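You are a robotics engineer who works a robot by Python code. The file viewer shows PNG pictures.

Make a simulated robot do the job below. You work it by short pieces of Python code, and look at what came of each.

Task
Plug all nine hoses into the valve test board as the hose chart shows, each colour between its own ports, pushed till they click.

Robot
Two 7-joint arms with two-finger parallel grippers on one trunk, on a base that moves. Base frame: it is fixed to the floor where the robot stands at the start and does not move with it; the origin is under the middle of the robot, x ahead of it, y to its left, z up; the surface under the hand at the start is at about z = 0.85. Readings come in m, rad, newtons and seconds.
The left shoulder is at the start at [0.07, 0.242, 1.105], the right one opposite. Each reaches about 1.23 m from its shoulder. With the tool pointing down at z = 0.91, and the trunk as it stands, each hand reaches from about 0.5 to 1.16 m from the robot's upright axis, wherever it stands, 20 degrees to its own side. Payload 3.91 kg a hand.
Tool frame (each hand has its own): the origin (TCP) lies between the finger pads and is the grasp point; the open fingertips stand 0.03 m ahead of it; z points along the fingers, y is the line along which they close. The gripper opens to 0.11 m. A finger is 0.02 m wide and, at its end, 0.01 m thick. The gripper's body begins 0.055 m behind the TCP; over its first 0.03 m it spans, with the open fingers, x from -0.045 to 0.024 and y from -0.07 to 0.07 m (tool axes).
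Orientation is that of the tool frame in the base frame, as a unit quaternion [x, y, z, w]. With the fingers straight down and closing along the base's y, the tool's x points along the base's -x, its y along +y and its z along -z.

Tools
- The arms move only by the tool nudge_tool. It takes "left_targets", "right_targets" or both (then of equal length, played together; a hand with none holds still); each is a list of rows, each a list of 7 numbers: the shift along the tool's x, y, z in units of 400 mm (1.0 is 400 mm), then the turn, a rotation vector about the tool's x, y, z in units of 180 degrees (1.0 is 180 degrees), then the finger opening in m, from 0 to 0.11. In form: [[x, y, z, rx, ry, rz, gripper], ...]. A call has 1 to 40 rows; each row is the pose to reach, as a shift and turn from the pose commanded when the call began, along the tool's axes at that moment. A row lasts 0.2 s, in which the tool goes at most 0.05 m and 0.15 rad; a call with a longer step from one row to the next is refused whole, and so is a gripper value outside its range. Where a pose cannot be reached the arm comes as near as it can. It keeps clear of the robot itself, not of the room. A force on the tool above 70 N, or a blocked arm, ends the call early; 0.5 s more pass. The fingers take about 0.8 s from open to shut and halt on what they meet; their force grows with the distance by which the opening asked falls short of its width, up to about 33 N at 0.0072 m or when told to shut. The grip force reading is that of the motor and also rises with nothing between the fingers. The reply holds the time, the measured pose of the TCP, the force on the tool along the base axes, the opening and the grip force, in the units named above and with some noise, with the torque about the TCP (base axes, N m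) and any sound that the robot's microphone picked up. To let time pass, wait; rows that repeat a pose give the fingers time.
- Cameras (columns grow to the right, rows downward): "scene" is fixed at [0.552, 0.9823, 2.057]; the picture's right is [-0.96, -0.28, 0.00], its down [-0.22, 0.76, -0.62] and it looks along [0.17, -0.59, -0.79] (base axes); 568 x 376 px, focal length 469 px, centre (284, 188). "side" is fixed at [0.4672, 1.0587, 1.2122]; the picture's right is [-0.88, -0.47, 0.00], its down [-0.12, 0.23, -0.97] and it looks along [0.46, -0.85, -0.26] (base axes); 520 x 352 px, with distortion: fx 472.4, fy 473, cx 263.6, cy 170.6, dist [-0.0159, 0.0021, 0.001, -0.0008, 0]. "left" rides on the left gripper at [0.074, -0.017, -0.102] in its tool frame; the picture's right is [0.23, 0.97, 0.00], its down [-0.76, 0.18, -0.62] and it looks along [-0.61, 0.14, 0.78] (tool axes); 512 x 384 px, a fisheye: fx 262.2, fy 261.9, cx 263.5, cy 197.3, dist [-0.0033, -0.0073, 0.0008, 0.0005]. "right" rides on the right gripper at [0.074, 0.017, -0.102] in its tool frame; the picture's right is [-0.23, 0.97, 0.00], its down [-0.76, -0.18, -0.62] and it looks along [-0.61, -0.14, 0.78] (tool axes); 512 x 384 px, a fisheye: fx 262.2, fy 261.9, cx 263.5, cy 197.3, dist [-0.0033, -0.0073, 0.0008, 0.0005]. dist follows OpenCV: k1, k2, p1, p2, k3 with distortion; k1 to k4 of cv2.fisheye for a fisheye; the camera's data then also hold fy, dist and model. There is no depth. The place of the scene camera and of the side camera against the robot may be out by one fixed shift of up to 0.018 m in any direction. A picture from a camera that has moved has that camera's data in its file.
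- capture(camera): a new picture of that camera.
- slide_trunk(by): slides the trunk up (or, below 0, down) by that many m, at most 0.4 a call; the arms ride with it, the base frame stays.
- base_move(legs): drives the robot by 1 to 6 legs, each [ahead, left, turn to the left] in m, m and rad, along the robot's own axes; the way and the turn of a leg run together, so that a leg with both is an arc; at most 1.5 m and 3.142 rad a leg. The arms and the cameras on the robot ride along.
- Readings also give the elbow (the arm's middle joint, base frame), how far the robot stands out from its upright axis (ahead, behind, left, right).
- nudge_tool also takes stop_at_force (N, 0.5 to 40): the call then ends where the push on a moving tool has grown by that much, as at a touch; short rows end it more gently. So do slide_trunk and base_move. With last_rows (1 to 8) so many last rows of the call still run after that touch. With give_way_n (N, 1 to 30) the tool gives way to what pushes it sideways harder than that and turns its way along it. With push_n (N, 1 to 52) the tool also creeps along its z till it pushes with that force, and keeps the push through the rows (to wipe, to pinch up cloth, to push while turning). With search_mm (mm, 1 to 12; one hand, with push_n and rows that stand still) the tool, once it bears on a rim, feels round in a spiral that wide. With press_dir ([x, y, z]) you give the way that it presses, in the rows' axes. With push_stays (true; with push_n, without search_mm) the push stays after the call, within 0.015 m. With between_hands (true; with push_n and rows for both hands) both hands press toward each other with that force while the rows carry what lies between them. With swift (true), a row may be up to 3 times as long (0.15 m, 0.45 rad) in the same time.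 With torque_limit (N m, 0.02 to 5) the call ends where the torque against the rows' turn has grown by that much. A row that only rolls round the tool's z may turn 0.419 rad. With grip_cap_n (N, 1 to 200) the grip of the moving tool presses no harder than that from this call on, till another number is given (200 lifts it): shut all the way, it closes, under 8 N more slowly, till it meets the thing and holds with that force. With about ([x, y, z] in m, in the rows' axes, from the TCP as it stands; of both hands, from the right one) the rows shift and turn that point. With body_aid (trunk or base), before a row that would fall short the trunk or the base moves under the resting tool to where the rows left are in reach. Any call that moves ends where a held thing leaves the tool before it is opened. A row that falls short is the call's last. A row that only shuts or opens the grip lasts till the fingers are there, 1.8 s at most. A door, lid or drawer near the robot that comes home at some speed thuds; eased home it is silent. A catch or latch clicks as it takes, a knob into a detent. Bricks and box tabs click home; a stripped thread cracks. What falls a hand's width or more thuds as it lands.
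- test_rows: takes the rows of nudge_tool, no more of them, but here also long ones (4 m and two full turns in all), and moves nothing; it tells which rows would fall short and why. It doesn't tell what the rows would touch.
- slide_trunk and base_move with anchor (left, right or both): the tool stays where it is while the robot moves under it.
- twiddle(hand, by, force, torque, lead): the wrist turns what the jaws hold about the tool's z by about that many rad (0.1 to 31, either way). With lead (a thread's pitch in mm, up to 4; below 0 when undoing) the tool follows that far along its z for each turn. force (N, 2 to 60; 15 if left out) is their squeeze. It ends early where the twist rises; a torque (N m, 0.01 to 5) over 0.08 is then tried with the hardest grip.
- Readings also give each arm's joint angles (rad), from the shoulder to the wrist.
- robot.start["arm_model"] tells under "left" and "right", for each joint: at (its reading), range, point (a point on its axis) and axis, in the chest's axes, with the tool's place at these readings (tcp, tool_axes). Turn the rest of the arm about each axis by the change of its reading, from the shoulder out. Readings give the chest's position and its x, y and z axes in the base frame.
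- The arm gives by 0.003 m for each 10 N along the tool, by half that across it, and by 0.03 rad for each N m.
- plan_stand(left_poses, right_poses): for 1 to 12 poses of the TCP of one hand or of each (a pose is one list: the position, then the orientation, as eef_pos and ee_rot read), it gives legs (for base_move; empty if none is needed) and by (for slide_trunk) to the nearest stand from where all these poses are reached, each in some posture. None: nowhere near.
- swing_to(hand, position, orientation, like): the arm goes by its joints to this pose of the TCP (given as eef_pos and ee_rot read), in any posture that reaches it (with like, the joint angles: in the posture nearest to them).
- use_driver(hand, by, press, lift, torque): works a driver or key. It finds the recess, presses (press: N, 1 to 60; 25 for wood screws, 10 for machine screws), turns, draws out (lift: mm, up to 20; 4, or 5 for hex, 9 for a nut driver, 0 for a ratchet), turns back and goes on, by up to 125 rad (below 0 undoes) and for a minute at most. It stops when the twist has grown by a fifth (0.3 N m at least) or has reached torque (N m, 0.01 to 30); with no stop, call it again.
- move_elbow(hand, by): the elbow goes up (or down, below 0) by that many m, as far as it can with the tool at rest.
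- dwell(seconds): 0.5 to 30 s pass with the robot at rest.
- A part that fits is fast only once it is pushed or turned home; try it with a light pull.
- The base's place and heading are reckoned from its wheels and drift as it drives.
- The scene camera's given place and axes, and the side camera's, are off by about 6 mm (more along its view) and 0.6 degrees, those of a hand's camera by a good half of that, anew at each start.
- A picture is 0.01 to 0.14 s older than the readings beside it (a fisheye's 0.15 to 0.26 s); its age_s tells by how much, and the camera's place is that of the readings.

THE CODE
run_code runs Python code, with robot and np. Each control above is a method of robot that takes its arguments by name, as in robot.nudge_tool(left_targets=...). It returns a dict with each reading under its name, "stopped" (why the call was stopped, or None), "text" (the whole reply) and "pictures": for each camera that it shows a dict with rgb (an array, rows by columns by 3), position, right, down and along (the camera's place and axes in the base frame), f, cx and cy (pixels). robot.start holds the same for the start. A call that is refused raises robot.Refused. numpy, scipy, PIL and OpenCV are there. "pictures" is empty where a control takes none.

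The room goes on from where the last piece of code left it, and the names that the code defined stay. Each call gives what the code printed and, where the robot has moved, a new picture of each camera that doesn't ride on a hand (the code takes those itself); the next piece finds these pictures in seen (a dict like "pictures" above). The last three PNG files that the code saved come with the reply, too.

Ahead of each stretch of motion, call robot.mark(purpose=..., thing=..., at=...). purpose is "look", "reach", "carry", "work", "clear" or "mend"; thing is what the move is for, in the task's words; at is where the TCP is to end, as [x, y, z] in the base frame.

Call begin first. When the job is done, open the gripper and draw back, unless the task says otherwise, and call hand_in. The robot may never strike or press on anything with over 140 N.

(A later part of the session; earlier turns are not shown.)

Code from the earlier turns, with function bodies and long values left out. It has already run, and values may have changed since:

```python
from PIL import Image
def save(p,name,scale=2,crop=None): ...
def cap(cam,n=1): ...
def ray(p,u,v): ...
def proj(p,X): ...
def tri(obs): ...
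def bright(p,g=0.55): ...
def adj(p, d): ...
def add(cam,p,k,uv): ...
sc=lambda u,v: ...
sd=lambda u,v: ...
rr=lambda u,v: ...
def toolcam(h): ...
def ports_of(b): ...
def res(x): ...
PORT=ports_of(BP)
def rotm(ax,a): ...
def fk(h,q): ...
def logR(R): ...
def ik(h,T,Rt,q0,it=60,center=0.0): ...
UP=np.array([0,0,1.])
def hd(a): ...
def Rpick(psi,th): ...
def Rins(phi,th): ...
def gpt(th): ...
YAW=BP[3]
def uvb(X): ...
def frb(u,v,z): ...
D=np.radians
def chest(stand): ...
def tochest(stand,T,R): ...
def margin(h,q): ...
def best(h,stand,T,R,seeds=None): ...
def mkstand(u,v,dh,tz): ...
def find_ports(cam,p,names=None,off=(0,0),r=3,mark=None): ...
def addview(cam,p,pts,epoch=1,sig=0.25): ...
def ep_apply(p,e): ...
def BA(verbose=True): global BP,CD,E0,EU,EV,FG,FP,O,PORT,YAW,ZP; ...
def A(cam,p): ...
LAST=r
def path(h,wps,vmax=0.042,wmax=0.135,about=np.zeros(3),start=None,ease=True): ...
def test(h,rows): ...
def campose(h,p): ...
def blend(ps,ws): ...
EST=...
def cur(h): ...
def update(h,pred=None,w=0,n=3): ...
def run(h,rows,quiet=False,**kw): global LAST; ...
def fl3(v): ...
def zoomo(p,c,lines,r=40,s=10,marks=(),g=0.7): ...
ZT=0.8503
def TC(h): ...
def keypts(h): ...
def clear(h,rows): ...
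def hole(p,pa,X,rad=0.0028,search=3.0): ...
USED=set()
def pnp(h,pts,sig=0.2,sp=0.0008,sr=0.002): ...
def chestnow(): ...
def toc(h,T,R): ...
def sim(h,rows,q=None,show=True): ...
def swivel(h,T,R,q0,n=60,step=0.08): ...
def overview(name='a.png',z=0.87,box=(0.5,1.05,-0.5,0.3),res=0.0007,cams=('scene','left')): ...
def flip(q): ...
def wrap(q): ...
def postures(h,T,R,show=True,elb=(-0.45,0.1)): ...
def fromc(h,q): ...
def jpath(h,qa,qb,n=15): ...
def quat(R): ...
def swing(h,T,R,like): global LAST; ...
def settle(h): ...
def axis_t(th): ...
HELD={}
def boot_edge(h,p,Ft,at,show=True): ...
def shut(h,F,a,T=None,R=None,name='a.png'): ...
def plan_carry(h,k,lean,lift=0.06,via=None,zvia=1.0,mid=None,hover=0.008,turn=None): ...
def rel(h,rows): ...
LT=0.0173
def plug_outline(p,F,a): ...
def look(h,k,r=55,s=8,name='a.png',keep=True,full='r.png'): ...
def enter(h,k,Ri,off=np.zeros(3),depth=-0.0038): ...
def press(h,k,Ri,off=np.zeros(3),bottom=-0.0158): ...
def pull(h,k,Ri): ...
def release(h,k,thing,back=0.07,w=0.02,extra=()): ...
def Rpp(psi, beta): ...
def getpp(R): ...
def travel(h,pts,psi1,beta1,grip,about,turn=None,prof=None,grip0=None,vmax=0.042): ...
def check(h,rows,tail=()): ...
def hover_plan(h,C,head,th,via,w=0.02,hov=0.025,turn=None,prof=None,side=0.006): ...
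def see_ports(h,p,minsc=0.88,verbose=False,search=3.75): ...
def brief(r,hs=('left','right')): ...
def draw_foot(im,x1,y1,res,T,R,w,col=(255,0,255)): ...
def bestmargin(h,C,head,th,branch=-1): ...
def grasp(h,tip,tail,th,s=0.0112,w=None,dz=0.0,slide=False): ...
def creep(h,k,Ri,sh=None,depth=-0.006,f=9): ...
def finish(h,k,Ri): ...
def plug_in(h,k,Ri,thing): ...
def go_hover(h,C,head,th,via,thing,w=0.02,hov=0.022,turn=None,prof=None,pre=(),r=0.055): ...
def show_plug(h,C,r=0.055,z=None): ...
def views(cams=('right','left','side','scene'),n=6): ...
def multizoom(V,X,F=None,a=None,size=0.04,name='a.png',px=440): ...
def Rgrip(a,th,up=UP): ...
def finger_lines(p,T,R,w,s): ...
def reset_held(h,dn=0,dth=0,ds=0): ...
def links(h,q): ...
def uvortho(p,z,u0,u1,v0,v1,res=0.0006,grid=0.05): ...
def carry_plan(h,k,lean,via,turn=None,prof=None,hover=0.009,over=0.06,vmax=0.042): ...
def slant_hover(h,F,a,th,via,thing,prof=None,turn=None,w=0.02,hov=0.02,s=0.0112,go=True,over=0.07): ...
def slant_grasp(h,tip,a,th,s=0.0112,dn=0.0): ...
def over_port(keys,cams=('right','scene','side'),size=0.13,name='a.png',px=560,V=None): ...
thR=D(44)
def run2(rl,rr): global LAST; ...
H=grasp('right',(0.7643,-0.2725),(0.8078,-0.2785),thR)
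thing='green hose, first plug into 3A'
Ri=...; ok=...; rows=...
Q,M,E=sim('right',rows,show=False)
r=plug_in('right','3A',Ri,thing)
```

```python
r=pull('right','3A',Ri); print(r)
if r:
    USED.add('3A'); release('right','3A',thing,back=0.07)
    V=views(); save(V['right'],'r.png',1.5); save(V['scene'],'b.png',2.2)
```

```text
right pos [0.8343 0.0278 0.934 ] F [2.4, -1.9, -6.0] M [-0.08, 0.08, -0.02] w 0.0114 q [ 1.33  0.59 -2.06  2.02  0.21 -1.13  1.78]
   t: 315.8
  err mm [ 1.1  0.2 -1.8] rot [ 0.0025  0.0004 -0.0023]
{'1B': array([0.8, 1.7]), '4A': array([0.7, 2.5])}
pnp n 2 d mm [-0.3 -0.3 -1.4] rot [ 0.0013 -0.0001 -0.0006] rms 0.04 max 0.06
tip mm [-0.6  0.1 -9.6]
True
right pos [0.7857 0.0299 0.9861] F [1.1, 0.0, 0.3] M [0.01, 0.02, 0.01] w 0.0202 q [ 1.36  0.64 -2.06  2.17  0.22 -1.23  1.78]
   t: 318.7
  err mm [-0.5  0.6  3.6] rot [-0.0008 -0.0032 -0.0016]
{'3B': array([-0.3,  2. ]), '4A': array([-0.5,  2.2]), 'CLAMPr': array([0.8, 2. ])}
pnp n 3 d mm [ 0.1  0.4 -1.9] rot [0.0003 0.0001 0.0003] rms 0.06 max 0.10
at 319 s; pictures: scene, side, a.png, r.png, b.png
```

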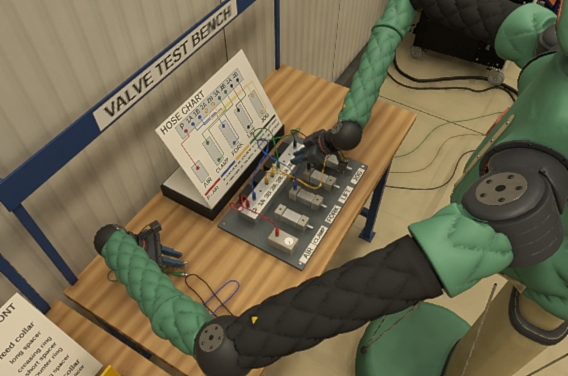

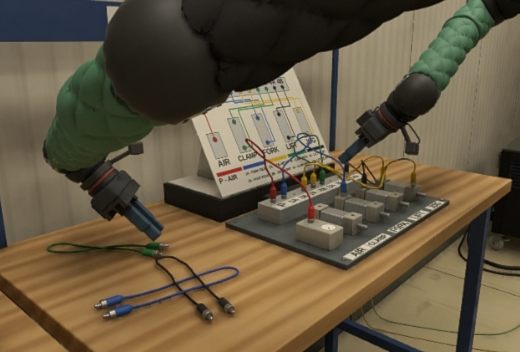

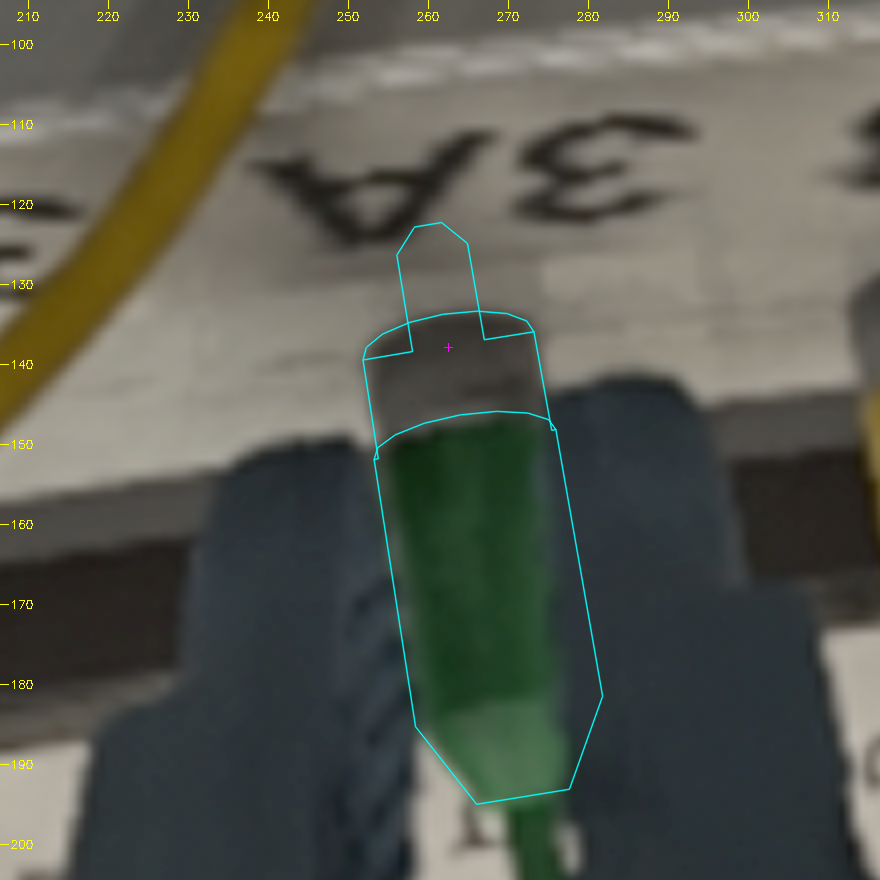

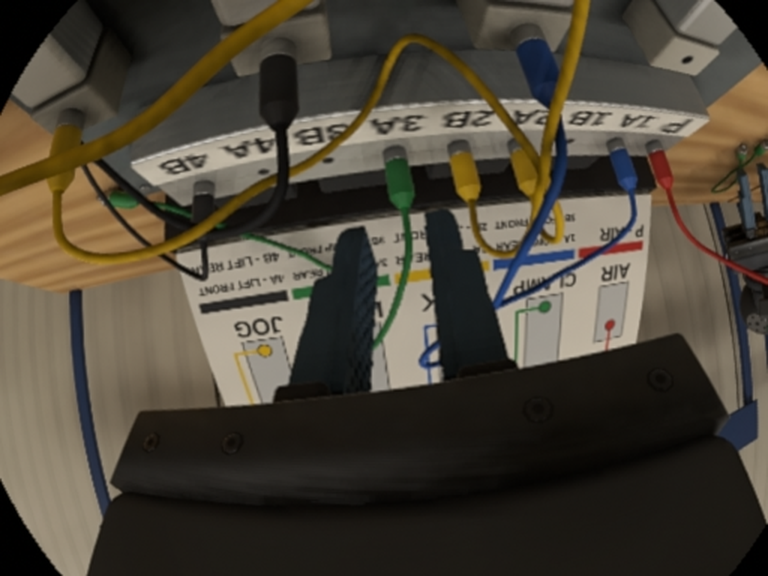

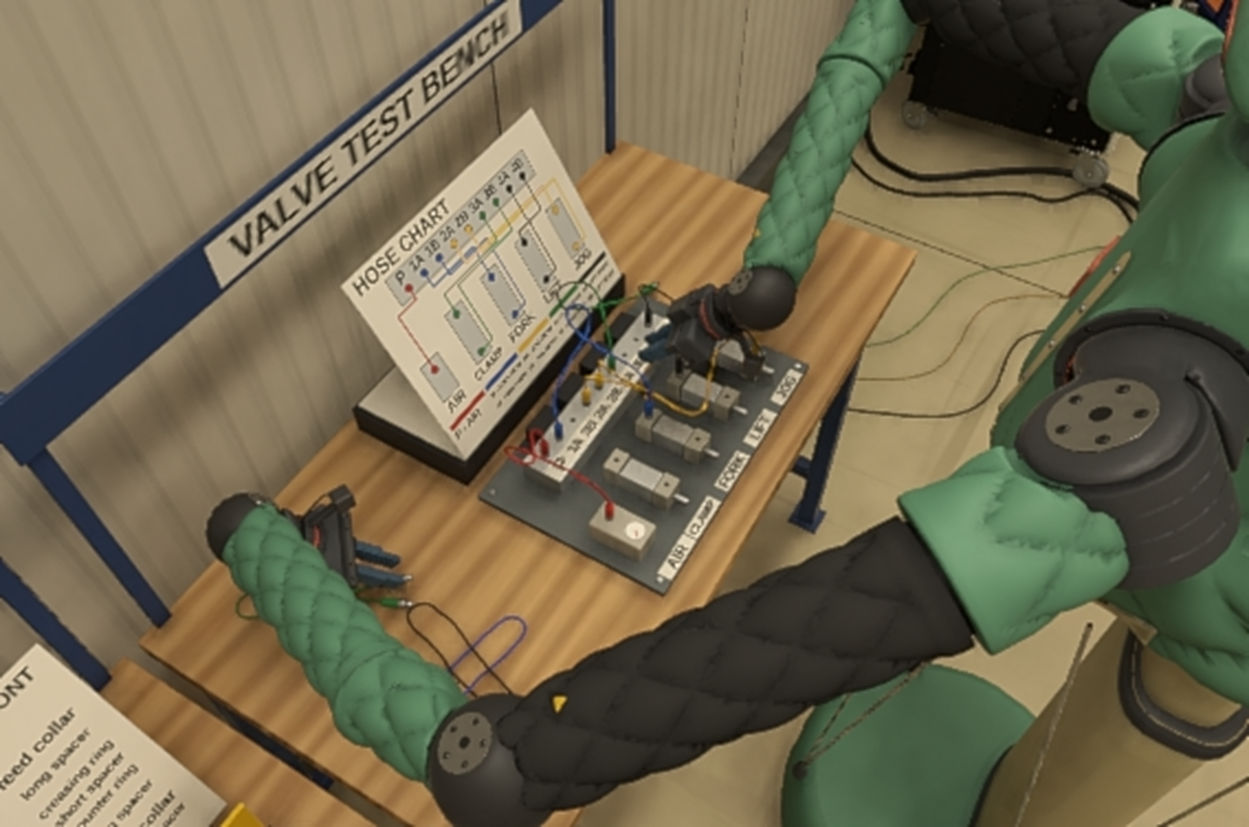

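```python
X,e=tri([(V['right'],81,134),(V['scene'],650/2.2,290/2.2)]); print(X,uvb(X),e)
multizoom(V,X,size=0.05)
```

```text
[ 0.8539 -0.1811  0.8665] [0.2382 0.0476 0.8665] [array([ 0.7, -0.5]), array([ 0.2, -0.2])]
at 319 s; pictures: a.png
```

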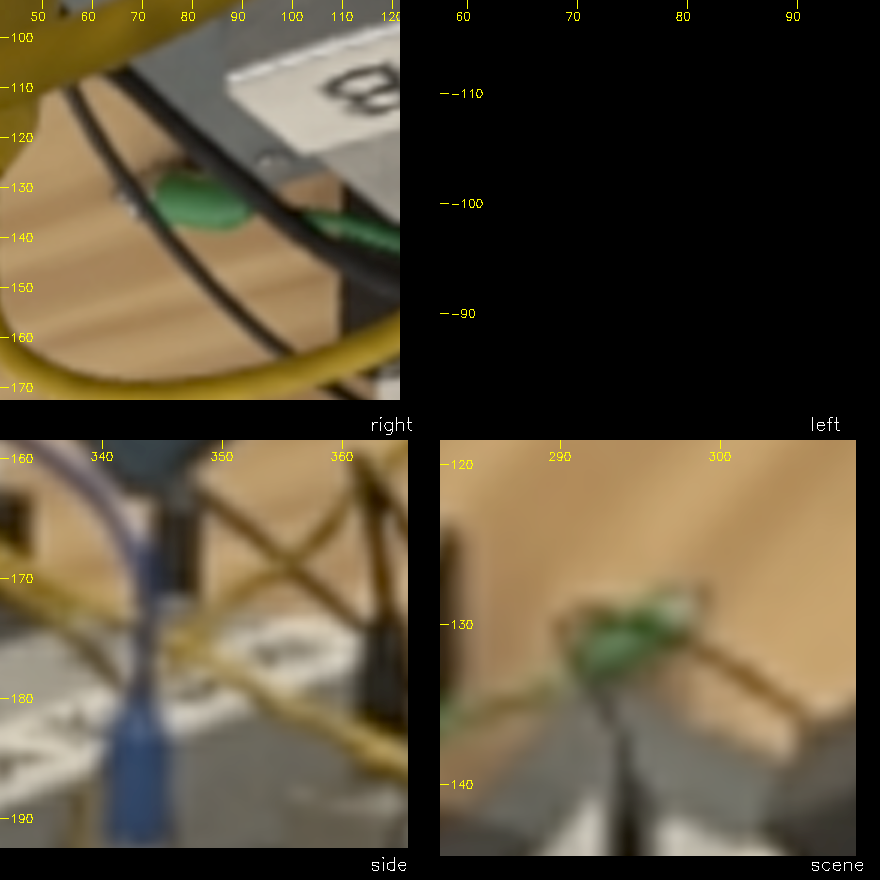

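```python
tip,e1=tri([(V['right'],63.5,130),(V['scene'],299.3,128.2)]); tail,e2=tri([(V['right'],95,134.3),(V['scene'],290.5,133.2)])
hz,e3=tri([(V['right'],122,141),(V['scene'],282.5,136.3)])
a=(tip-tail); L=np.linalg.norm(a); a/=L
print(uvb(tip),uvb(tail),uvb(hz),L,e1,e2,e3,'head',np.degrees(np.arctan2(a[1],a[0])),'dip',np.degrees(np.arcsin(-a[2])))
F=(tip+tail)/2+a*(0.0255-LT)/2
multizoom({c:V[c] for c in ('right','scene')},(tip+tail)/2,F,a,size=0.04,px=600)
th=D(55); T,R=cur('right'); p0=T+R@gpt(th); print(uvb(p0))
rows,ok=slant_hover('right',F,a,th,[p0+[-0.01,0,0.06],frb(0.20,-0.01,1.06)],thing,prof=[0.05,0.8,1,1],go=False,over=0.06,hov=0.028)
Q,M,E=sim('right',rows,show=False); print(np.round(M.min(0),2))
```

```text
[0.2737 0.0523 0.8508] [0.2251 0.0602 0.865 ] [0.1913 0.0722 0.8755] 0.051244750499803246 [array([-0.,  0.]), array([-0.,  0.])] [array([ 1. , -0.8]), array([ 0.3, -0.4])] [array([ 2.3, -2.1]), array([ 0.5, -0.9])] head -113.19802703147569 dip 16.177689989105517
[ 0.0447 -0.0474  0.9704]
yaw 69 pitch -63
sim end [ 1.64  0.44 -2.47  1.58  1.53 -1.02 -0.26] min margin 0.10 j3 row 17 maxerr 0.0001
clear body/fingers/chart [ 0.0518  0.0326 -0.0211] [16 16 16] 17
18 rows: every row is in reach
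body u 0.16 0.257 v -0.012 0.138 low 0.8546
[1.04 0.86 0.1  0.26 1.23 0.78 1.25]
at 319 s; pictures: scene, side, a.png
```

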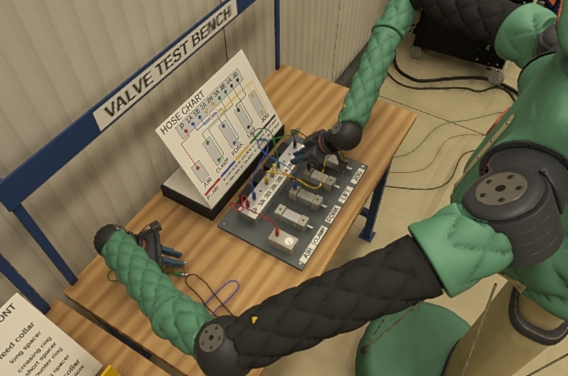

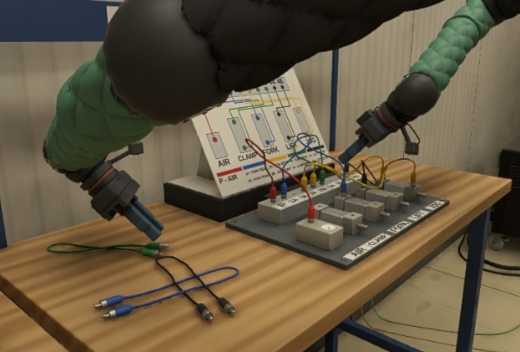

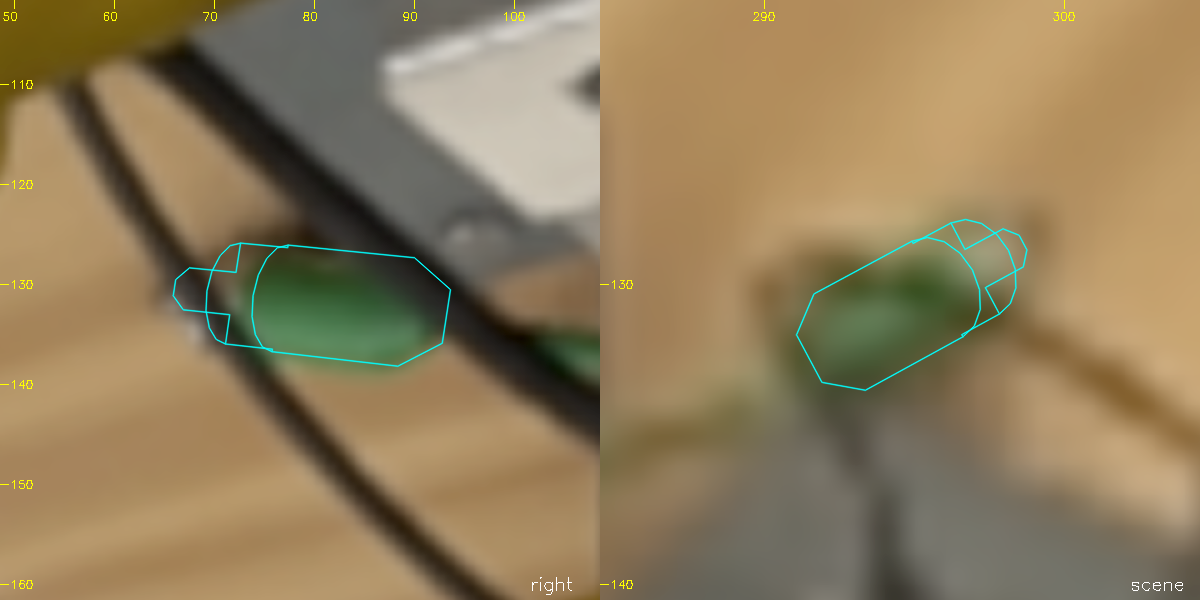

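```python
V0=V; thing='green hose 3A-CLAMP rear, second plug'
th=D(58); gg=gpt(th); T,R=cur('right'); p0=T+R@gg
rows=travel('right',[p0+[-0.01,0,0.06],frb(0.21,-0.02,1.05),frb(0.265,0.035,0.98),frb(0.262,0.04,0.915)],D(258),D(85),0.024,gg,prof=[0.05,0.8,1,1])
ok=check('right',rows); Q,M,E=sim('right',rows,show=False); print(np.round(M.min(0),2))
if ok:
    robot.mark(purpose='reach',thing=thing,at=fl3(F)); run('right',rows); settle('right')
    V=views(); multizoom(V,(tip+tail)/2,F,a,size=0.04); save(V['right'],'r.png',1.5)
```

```text
yaw 80 pitch -49
sim end [ 1.8   0.55 -2.57  1.73  1.6  -0.76 -0.53] min margin 0.00 j3 row 15 maxerr 0.0001
clear body/fingers/chart [0.0919 0.0602 0.0231] [16 16 16] 17
17 rows: every row is in reach
[0.95 0.96 0.   0.26 1.19 0.78 1.25]
right pos [ 0.8383 -0.2089  0.9404] F [0.0, -0.9, -0.9] M [0.01, 0.0, 0.03] w 0.0233 q [ 1.57  0.75 -2.16  1.74  1.4  -1.05 -0.55]
   t: 322.7
  err mm [-0.9 -2.1 -0.7] rot [ 0.0066  0.0024 -0.0005]
{}
at 323 s; pictures: scene, side, a.png, r.png
```

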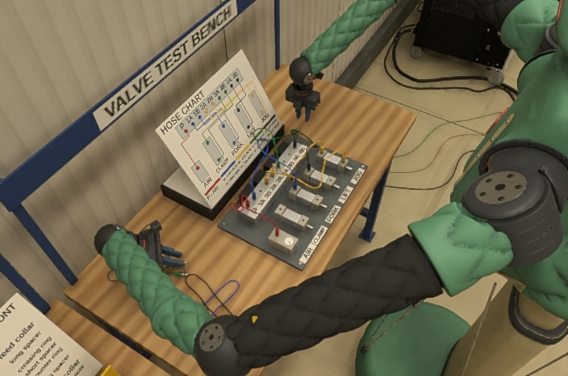

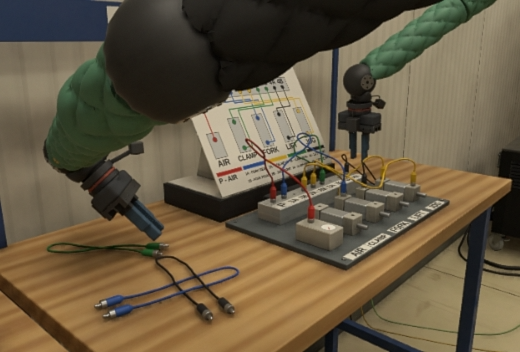

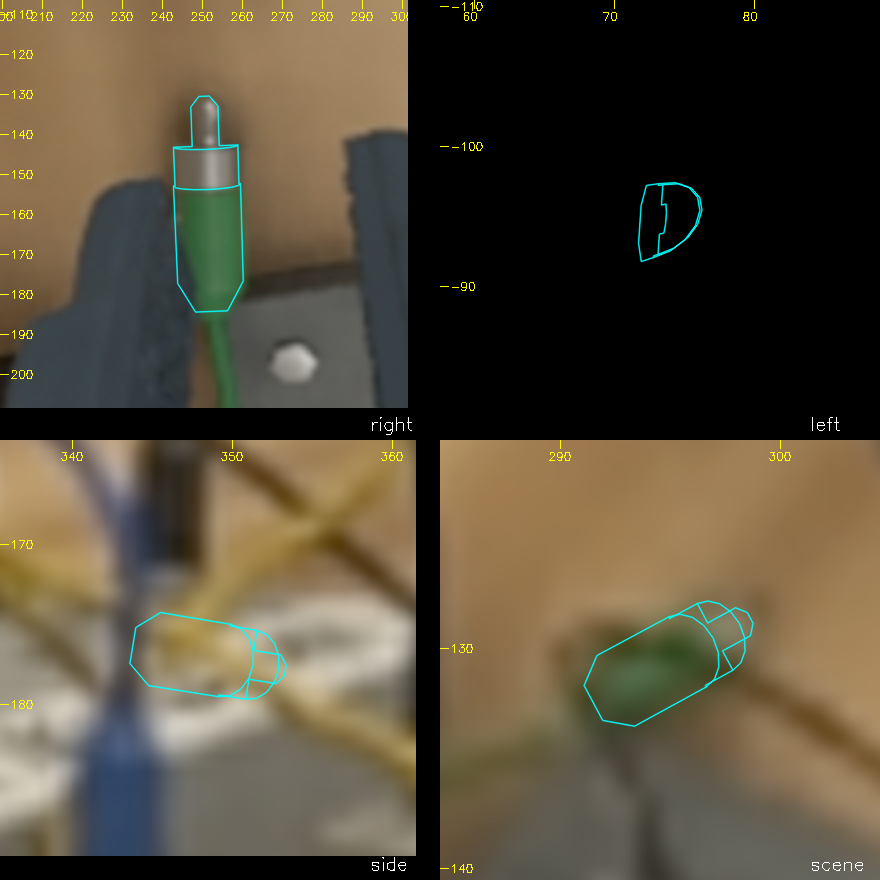

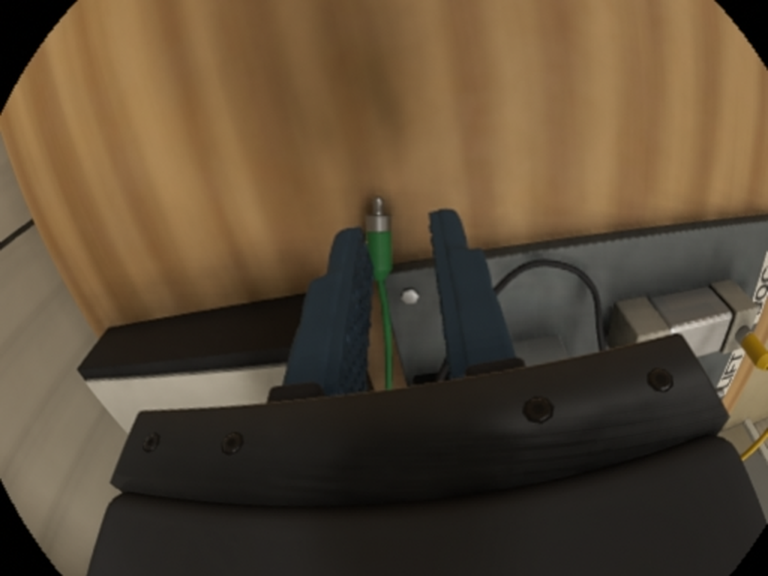

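```python
tc=TC('right')
for u_,v_ in ((110,483),(728,415),(138,412),(681,334),(121,492),(722,436)):
    d=ray(tc,u_/1.5,v_/1.5); P=tc['position']+d*(0.024-tc['position'][0])/d[0]; print(np.round(P,4),end=' ')
from scipy.optimize import least_squares
def adir(h_,d_): return np.array([np.cos(d_)*np.cos(h_),np.cos(d_)*np.sin(h_),-np.sin(d_)])
def res(x):
    a=adir(x[3],x[4]); t=x[:3]; r=[]
    r+=list((proj(V['right'],t)-[252.3,130.7])/0.5); r+=list((proj(V['right'],t-0.0432*a)-[254,185.3])/0.7)
    r+=list((proj(V0['right'],t-0.0173*a)-[75.5,132.6])/1.0); r+=list((proj(V0['right'],t-0.0432*a)-[95.5,134.6])/1.0)
    r.append(((t-0.0095*a)[2]-0.0064*np.cos(x[4])-ZT)/0.0004); return r
s_=least_squares(res,np.r_[tip,D(-113),D(16)],x_scale=[.001]*3+[.02]*2); x=s_.x; tip=x[:3]; a=adir(x[3],x[4]); F=tip-LT*a
print('\n',uvb(tip),uvb(tip-0.0432*a),np.degrees(x[3:]),np.round(s_.fun,1))
Image.fromarray(np.hstack([zoomo(V['right'],(253,158),plug_outline(V['right'],F,a),r=36,s=9),zoomo(V0['right'],(82,133),plug_outline(V0['right'],F,a),r=27,s=12)])).save('a.png')
BOX=np.array([[x_,y_,z_] for x_ in np.linspace(-0.045,0.024,8) for y_ in np.linspace(-0.066,0.066,9) for z_ in (-0.055,-0.07,-0.085)])
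def chart_clear(T,R):
    U=np.array([uvb(p) for p in T+BOX@R.T]); dn=((0.09+(U[:,2]-0.907)*0.55)-U[:,1])*0.876; du=U[:,0]-0.211
    d=np.where((dn>0)&(du>0),np.hypot(dn,du),np.maximum(dn,du)); return d.min()
for th_ in (55,60):
  for dy in (0,10,20):
    out=[]
    for ro in (0,10,20):
        a_=adir(x[3]+D(dy),x[4]); Rg=rotm(a_,D(ro))@Rgrip(a_,D(th_)); G=F-0.0112*a; T=G-Rg@gpt(D(th_)); low=min((T+Rg@np.array([-0.0095,y_,0.03]))[2] for y_ in (-0.02,0.02))
        out.append('%d: chart %.3f low %.4f vw %.3f'%(ro,chart_clear(T,Rg),low,uvb(T-0.1*Rg[:,2])[1]))
    print(th_,dy,out)
```

```text
[ 0.024  -0.0523 -0.076 ] [ 0.024   0.0542 -0.0754] [ 0.024  -0.0527 -0.058 ] [ 0.024   0.0542 -0.058 ] [ 0.024  -0.0478 -0.0775] [ 0.024   0.0514 -0.0783] 
 [0.2698 0.0514 0.8541] [0.2287 0.0586 0.8651] [-113.9005   14.7895] [ 0.   0.5 -0.6  0.2  0.2 -0.3 -2.5 -0.9  0. ]
55 0 ['0: chart -0.023 low 0.8562 vw 0.063', '10: chart -0.016 low 0.8530 vw 0.044', '20: chart -0.002 low 0.8499 vw 0.027']
55 10 ['0: chart -0.020 low 0.8562 vw 0.056', '10: chart -0.007 low 0.8530 vw 0.038', '20: chart 0.006 low 0.8499 vw 0.020']
55 20 ['0: chart -0.009 low 0.8562 vw 0.050', '10: chart 0.003 low 0.8530 vw 0.031', '20: chart 0.015 low 0.8499 vw 0.013']
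60 0 ['0: chart -0.018 low 0.8562 vw 0.061', '10: chart -0.012 low 0.8530 vw 0.042', '20: chart 0.003 low 0.8499 vw 0.023']
60 10 ['0: chart -0.018 low 0.8562 vw 0.056', '10: chart -0.004 low 0.8530 vw 0.037', '20: chart 0.010 low 0.8499 vw 0.018']
60 20 ['0: chart -0.008 low 0.8562 vw 0.052', '10: chart 0.005 low 0.8530 vw 0.032', '20: chart 0.019 low 0.8499 vw 0.014']
at 323 s; pictures: a.png
```

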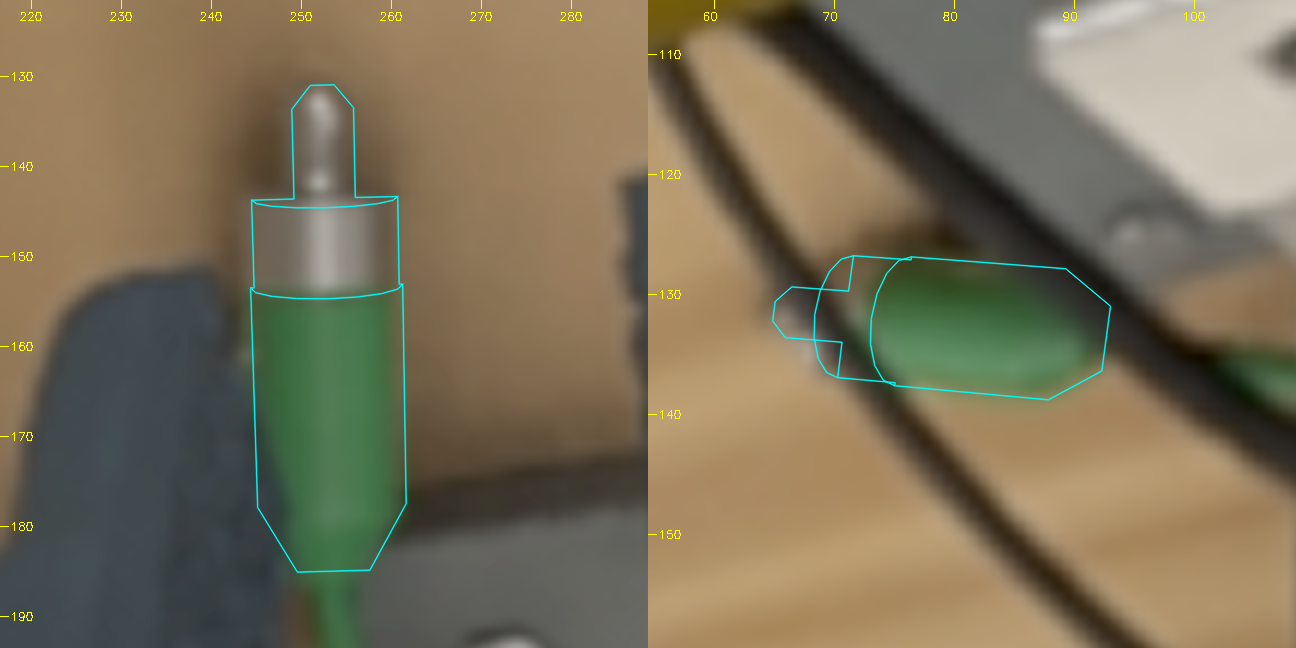

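```python
BOX=np.array([[x_,y_,z_] for x_ in np.linspace(-0.045,0.024,8) for y_ in np.linspace(-0.056,0.056,15) for z_ in (-0.055,-0.063,-0.07,-0.078,-0.085,-0.1)])
def plug_clear(T,R,keys):
    P=T+BOX@R.T; out={}
    for k in keys:
        d=P-PORT[k]; out[k]=round(float(np.hypot(np.clip(np.hypot(d[:,0],d[:,1])-0.0065,0,None),np.clip(d[:,2]-0.034,0,None)).min()),3)
    return out
th=D(60); gg=gpt(th); a_=adir(x[3]+D(5),x[4]); Rg=rotm(a_,D(18))@Rgrip(a_,th); n_=np.sin(th)*-Rg[:,2]+np.cos(th)*Rg[:,0]
G=F-0.0105*a+0.0008*n_; w=0.02; Tg=G-Rg@gg
print('chart',chart_clear(Tg,Rg),plug_clear(Tg,Rg,['4B','JOGr']))
print([np.round(uvb(Tg+Rg@np.array([x_,y_,0.03])),4).tolist() for x_ in (-0.01,0.01) for y_ in (-0.02,0.02)])
d_=(n_-Rg[:,2]); d_/=np.linalg.norm(d_)
rows=path('right',[(G+0.022*d_,Rg,w)],about=gg,vmax=0.015); print([round(chart_clear(T,R),3) for T,R,_ in rows]); ok=check('right',rows,[(Tg,Rg,w)])
save_=HELD['right']; HELD['right']=dict(Ft=gg+0.0112*axis_t(th),at=axis_t(th),th=th,tip=gg+0.0285*axis_t(th))
for lean in (0,15,30):
    Ri=Rins(YAW+D(lean),th); Ti=PORT['CLAMPr']+[0,0,-0.016]-Ri@HELD['right']['tip']; q,e=ik('right',*toc('right',Ti,Ri),[1.35,0.6,-2.06,2.03,0.23,-1.13,1.77]); print(lean,np.round(q,2),e,plug_clear(Ti+[0,0,0.006],Ri,['FORKr','AIR']),np.round([uvb(Ti+[0,0,0.006]+Ri@k) for k in keypts('right')[8:12]],3).tolist())
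HELD['right']=save_
```

```text
chart 0.010804229608143166 {'4B': 0.02, 'JOGr': 0.066}
[[0.2451, 0.0764, 0.8629], [0.2387, 0.0388, 0.8509], [0.264, 0.0717, 0.8677], [0.2575, 0.0341, 0.8557]]
[np.float64(0.036), np.float64(0.033), np.float64(0.03), np.float64(0.028), np.float64(0.027)]
sim end [ 1.5   0.63 -2.22  1.73  0.98 -1.12  0.04] min margin 0.34 j3 row 5 maxerr 0.0000
clear body/fingers/chart [0.0272 0.0228 0.0152] [4 4 4] 5
6 rows: every row is in reach
0 [ 1.11  0.28 -2.03  1.96 -0.07 -1.68  2.01] 6.808248436478828e-05 {'FORKr': 0.074, 'AIR': 0.042} [[-0.097, -0.26, 0.887], [-0.137, -0.26, 0.887], [-0.097, -0.23, 0.899], [-0.137, -0.23, 0.899]]
15 [ 1.16  0.35 -2.08  2.01 -0.17 -1.44  1.91] 3.761533515894359e-06 {'FORKr': 0.055, 'AIR': 0.063} [[-0.053, -0.253, 0.887], [-0.092, -0.264, 0.887], [-0.061, -0.224, 0.899], [-0.099, -0.235, 0.899]]
30 [ 1.2   0.43 -2.11  2.03 -0.26 -1.16  1.83] 6.786903321770112e-06 {'FORKr': 0.034, 'AIR': 0.082} [[-0.012, -0.235, 0.887], [-0.047, -0.255, 0.887], [-0.027, -0.21, 0.899], [-0.062, -0.23, 0.899]]
at 323 s; pictures: scene, side
```

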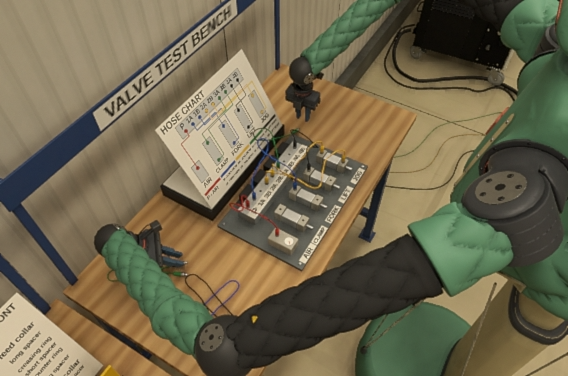

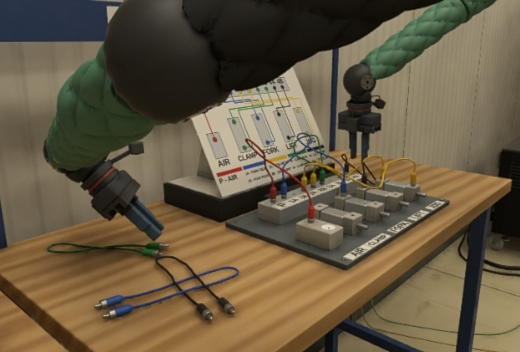

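```python
run('right',rows); settle('right'); V=views(('right',),5)
Image.fromarray(zoomo(V['right'],(263,160),plug_outline(V['right'],F,a),r=48,s=8)).save('a.png'); save(V['right'],'r.png',1.5)
```

```text
right pos [ 0.8457 -0.1823  0.9101] F [0.1, 0.8, -0.4] M [-0.03, -0.01, -0.02] w 0.0205 q [ 1.48  0.68 -2.15  1.79  0.96 -1.19  0.02]
   t: 324.2
  err mm [-0.5  0.1  2.2] rot [-0.0005 -0.0015  0.0007]
{}
at 324 s; pictures: scene, side, a.png, r.png
```

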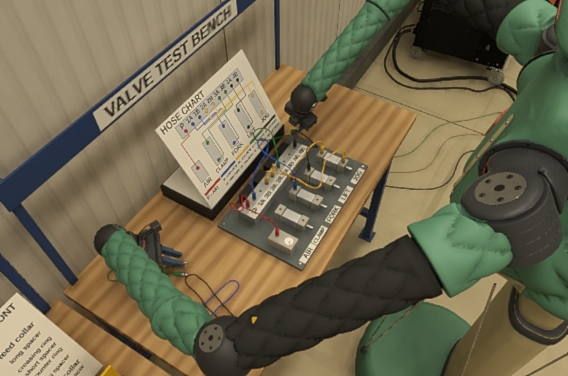

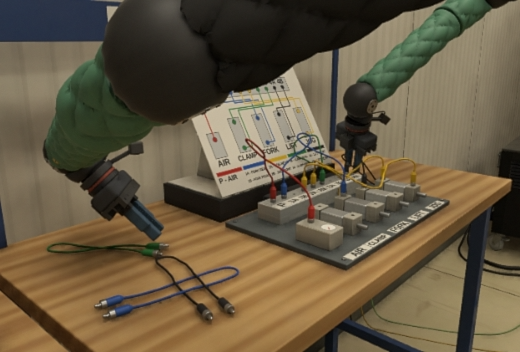

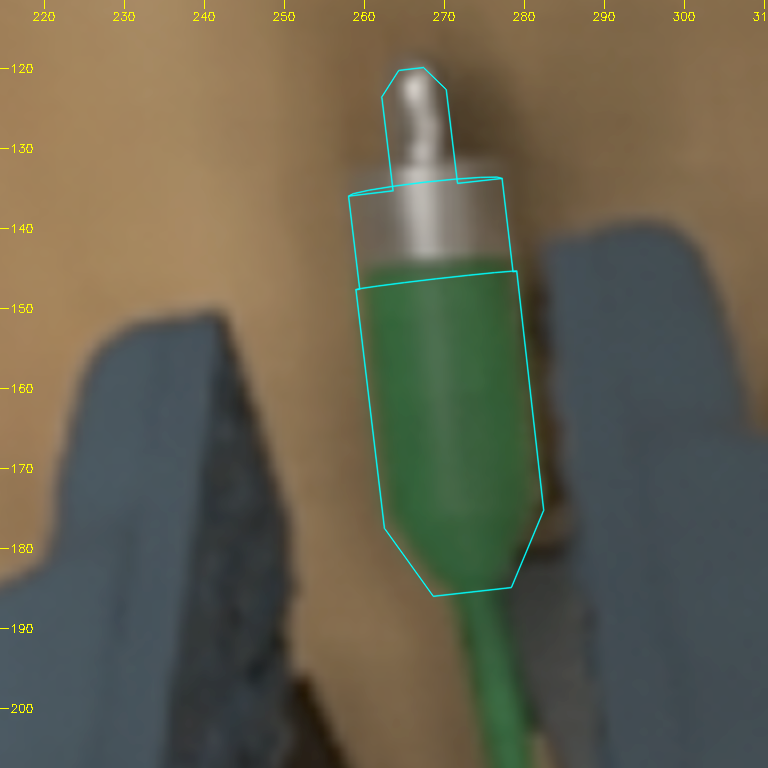

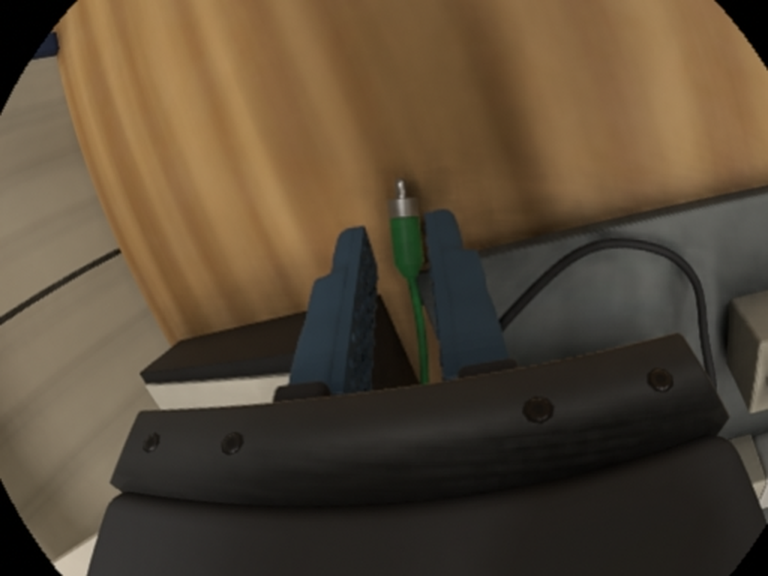

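```python
F=F+0.001*a; G=F-0.0105*a+0.001*n_
rows=path('right',[(G+0.012*d_,Rg,0.02),(G,Rg,0.02)],about=gg,vmax=0.005)
run('right',rows,stop_at_force=5); settle('right'); V=views(('right',),5)
Image.fromarray(zoomo(V['right'],(263,165),plug_outline(V['right'],F,a),r=48,s=8)).save('b.png')
T,R=cur('right'); e=G-(T+R@gg); print('left to go',np.round(e*1e3,1),LAST['stopped'])
if not LAST['stopped'] and np.linalg.norm(e)<0.002:
    shut('right',F,a); H=HELD['right']; H['tip']=H['Ft']+LT*H['at']; print(H,np.degrees(H['th']))
```

```text
right pos [ 0.8515 -0.186   0.8867] F [0.5, -0.4, 0.8] M [0.01, -0.01, -0.03] w 0.0205 q [ 1.45  0.66 -2.15  1.74  0.94 -1.17  0.01]
   t: 326.0
  err mm [-0.7  0.3 -1. ] rot [ 0.0015 -0.0015  0.0008]
{}
left to go [ 0.2 -0.1  0.3] None
right pos [ 0.8514 -0.1858  0.8865] F [0.5, 0.2, 0.1] M [0.01, 0.02, 0.0] w 0.012 q [ 1.45  0.66 -2.15  1.74  0.94 -1.17  0.01]
   t: 326.7
  err mm [-0.6  0.4 -0.8] rot [ 0.0017 -0.0003 -0.0009]
{}
ds 0.0006 axis over low corner 0.0047 edge ahead of low corner 0.0112
{'Ft': array([0.0026, 0.    , 0.0312]), 'at': array([0.8789, 0.    , 0.4769]), 'th': np.float64(1.0736338859175238), 'tip': array([0.0178, 0.    , 0.0394])} 61.51469040530423
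at 327 s; pictures: scene, side, b.png, a.png
```

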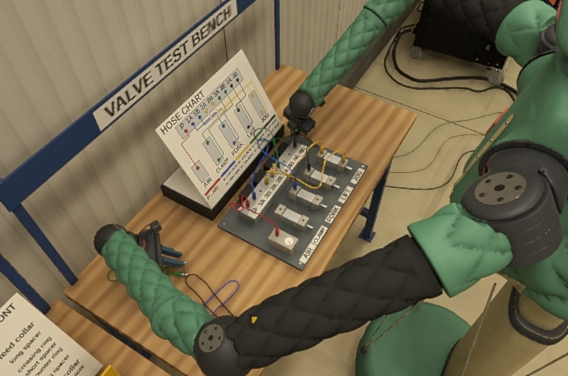

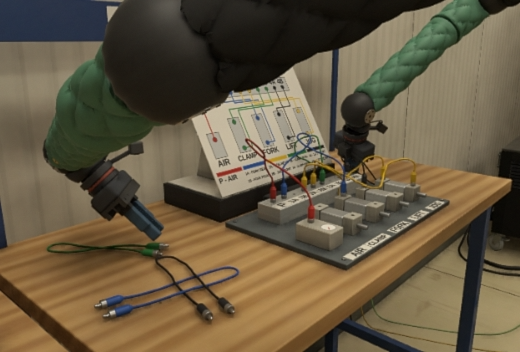

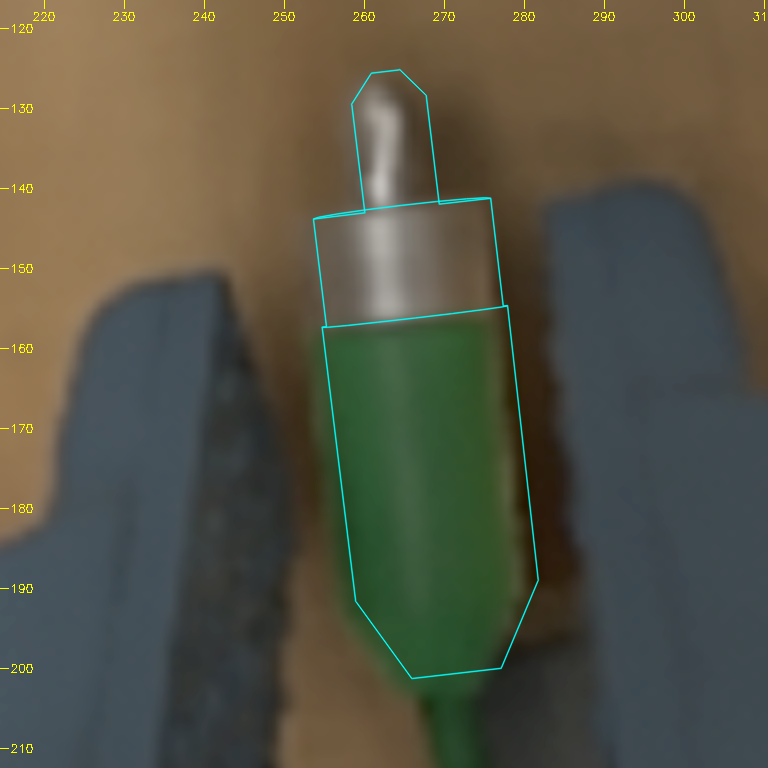

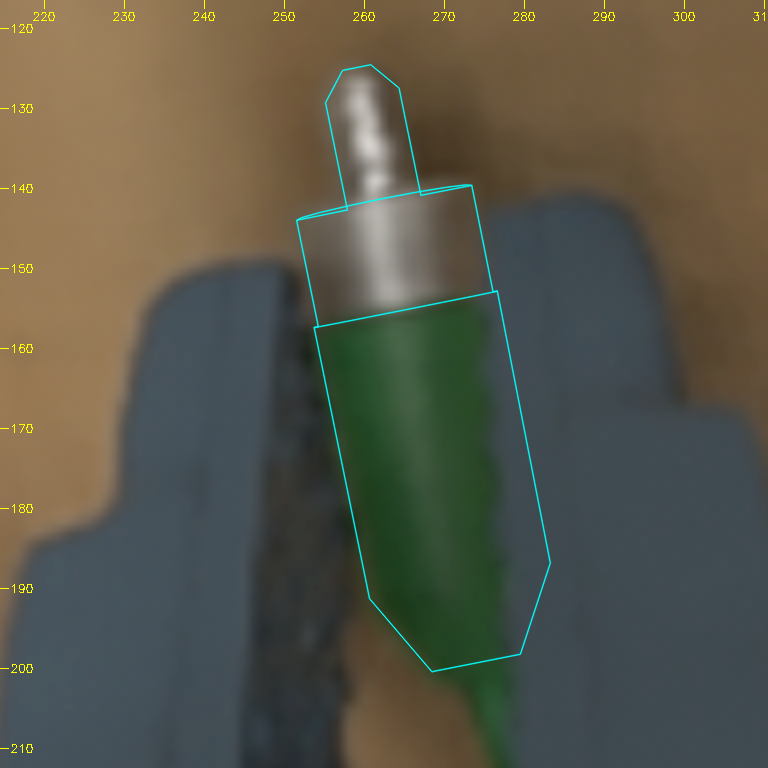

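```python
thing='green hose, second plug into CLAMP rear'
rows,Ri,ok=carry_plan('right','CLAMPr',18,[frb(0.275,0.02,0.93),frb(0.21,-0.03,1.07),frb(-0.02,-0.08,1.10)],prof=[0,0.35,0.95,1,1],over=0.11)
Q,M,E=sim('right',rows,show=False); print(np.round(M.min(0),2),[round(float(chart_clear(T,R)),3) for T,R,_ in rows[:6]],[plug_clear(T,R,['4B']) for T,R,_ in rows[:3]])
if ok:
    robot.mark(purpose='carry',thing=thing,at=fl3(rows[-1][0])); run('right',rows); settle('right'); look('right','CLAMPr')
    V=views(); T,R=EST['right']; H=HELD['right']
    multizoom(V,PORT['CLAMPr']+[0,0,0.015],T+R@H['Ft'],R@H['at'],size=0.035,name='b.png')
```

```text
yaw -62 pitch 77
sim end [ 0.98  0.44 -1.89  2.01 -0.3  -1.35  1.71] min margin 0.14 j4 row 14 maxerr 0.0002
clear body/fingers/chart [0.0277 0.0186 0.0078] [ 0 21  0] 22
25 rows: every row is in reach
[1.33 0.85 0.42 0.14 1.44 0.54 1.31] [0.02, 0.036, 0.052, 0.082, 0.112, 0.142] [{'4B': 0.029}, {'4B': 0.053}, {'4B': 0.088}]
right pos [0.7768 0.1794 0.9406] F [-0.4, 0.2, -0.3] M [-0.01, 0.05, -0.01] w 0.012 q [ 0.98  0.46 -1.86  2.06 -0.27 -1.36  1.67]
   t: 331.5
  err mm [ 0.9  0.6 -1.6] rot [ 0.0014  0.0043 -0.0005]
{}
{}
tip mm [0.5 0.5 7.9]
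at 332 s; pictures: scene, side, a.png, r.png, b.png
```

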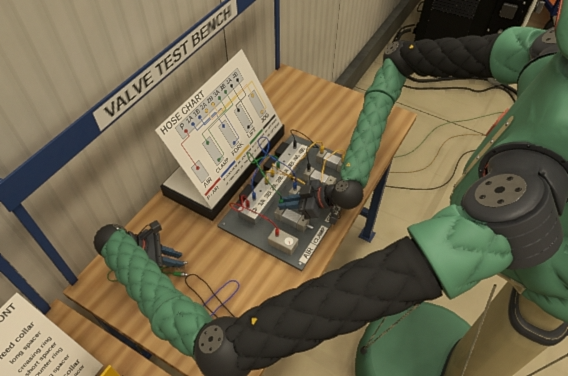

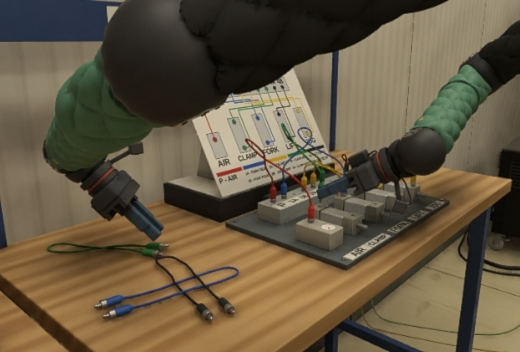

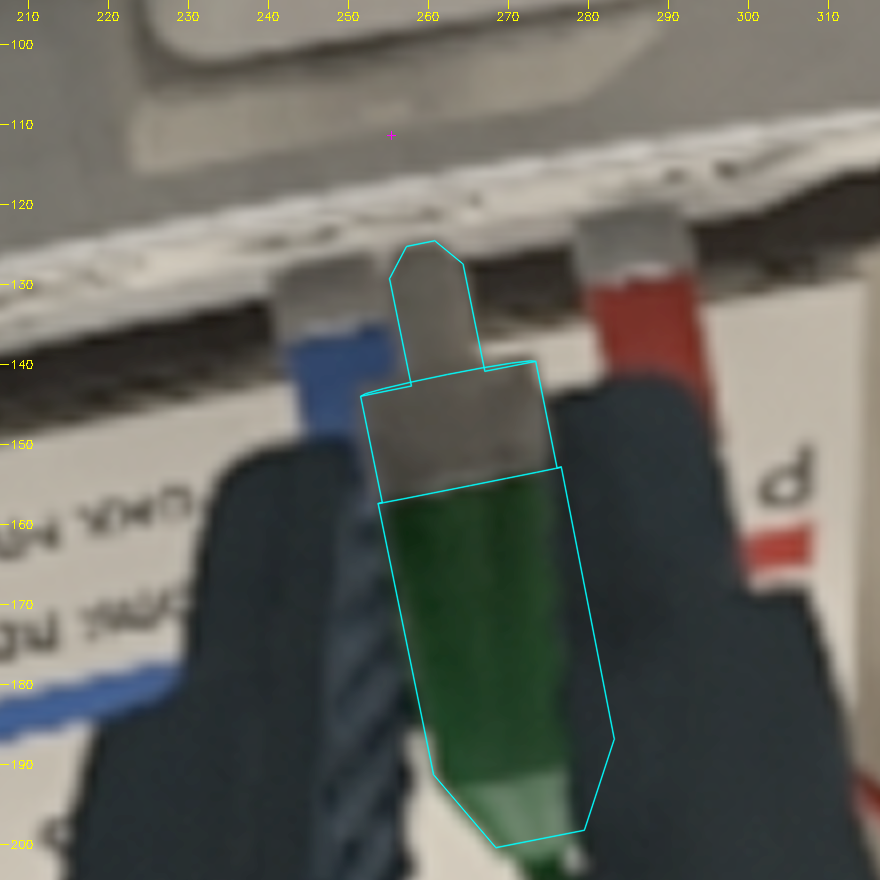

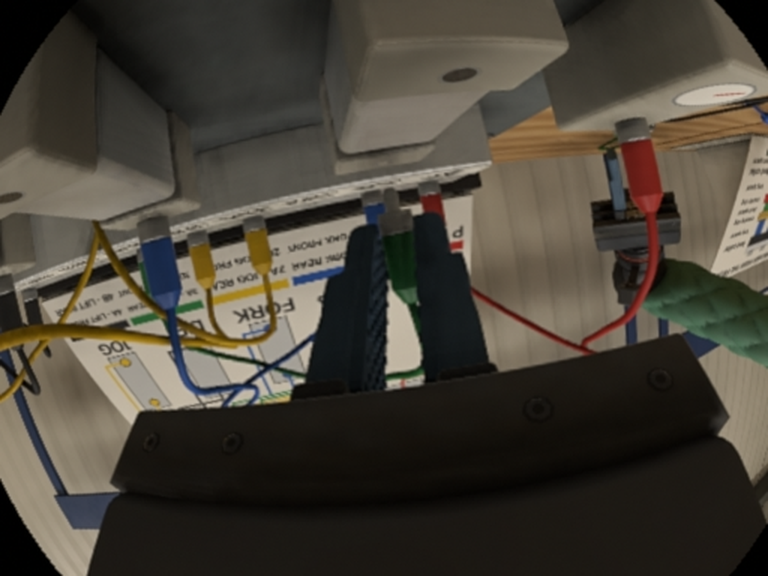

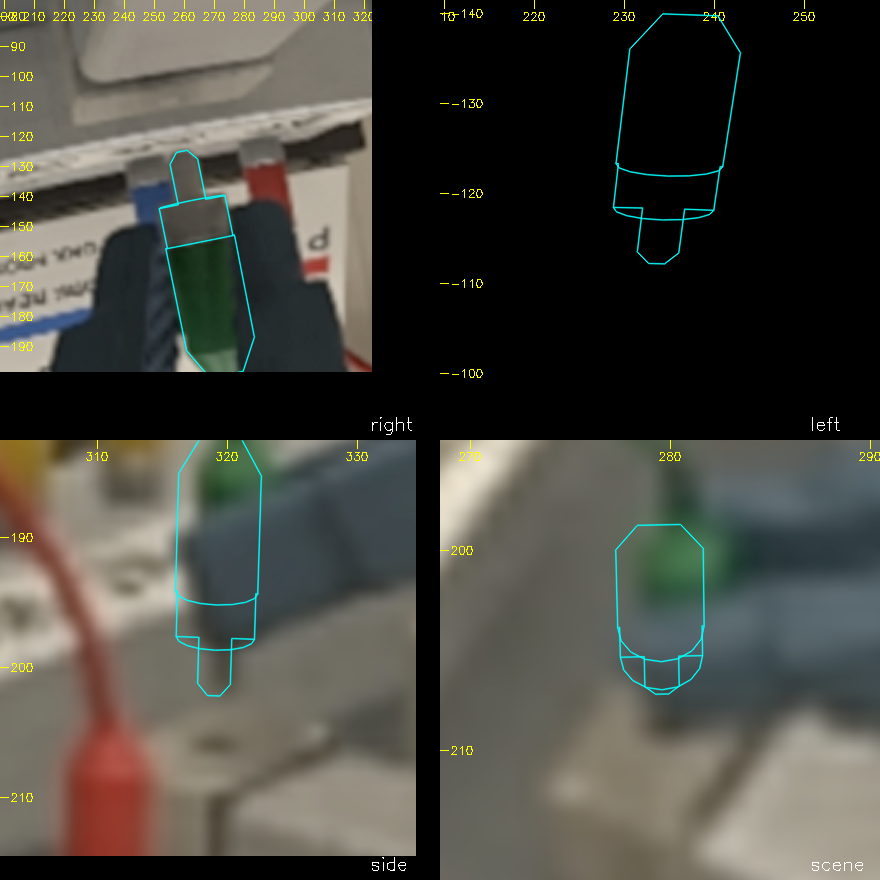

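```python
p=V['right']; ims=[]
for k in ('CLAMPf','FORKf'):
    ims.append(zoomo(p,np.clip(proj(p,PORT[k]),24,None),[],r=24,s=8,marks=[proj(p,PORT[k])]))
for k in ('AIR','FORKr'):
    Fk=PORT[k]+[0,0,LT-0.0095]; ims.append(zoomo(p,proj(p,PORT[k]+[0,0,0.01]),plug_outline(p,Fk,-UP),r=24,s=8))
Image.fromarray(np.hstack(ims)).save('a.png')
ps=A('side',cap('side',16)); T,R=EST['right']
im=zoomo(ps,proj(ps,PORT['CLAMPr']+[0,0,0.018]),[],r=20,s=20,marks=[proj(ps,PORT['CLAMPr']),proj(ps,T+R@H['tip']),proj(ps,T+R@(H['tip']-0.04*H['at']))]); Image.fromarray(im).save('b.png')
```

```text
at 332 s; pictures: a.png, b.png
```

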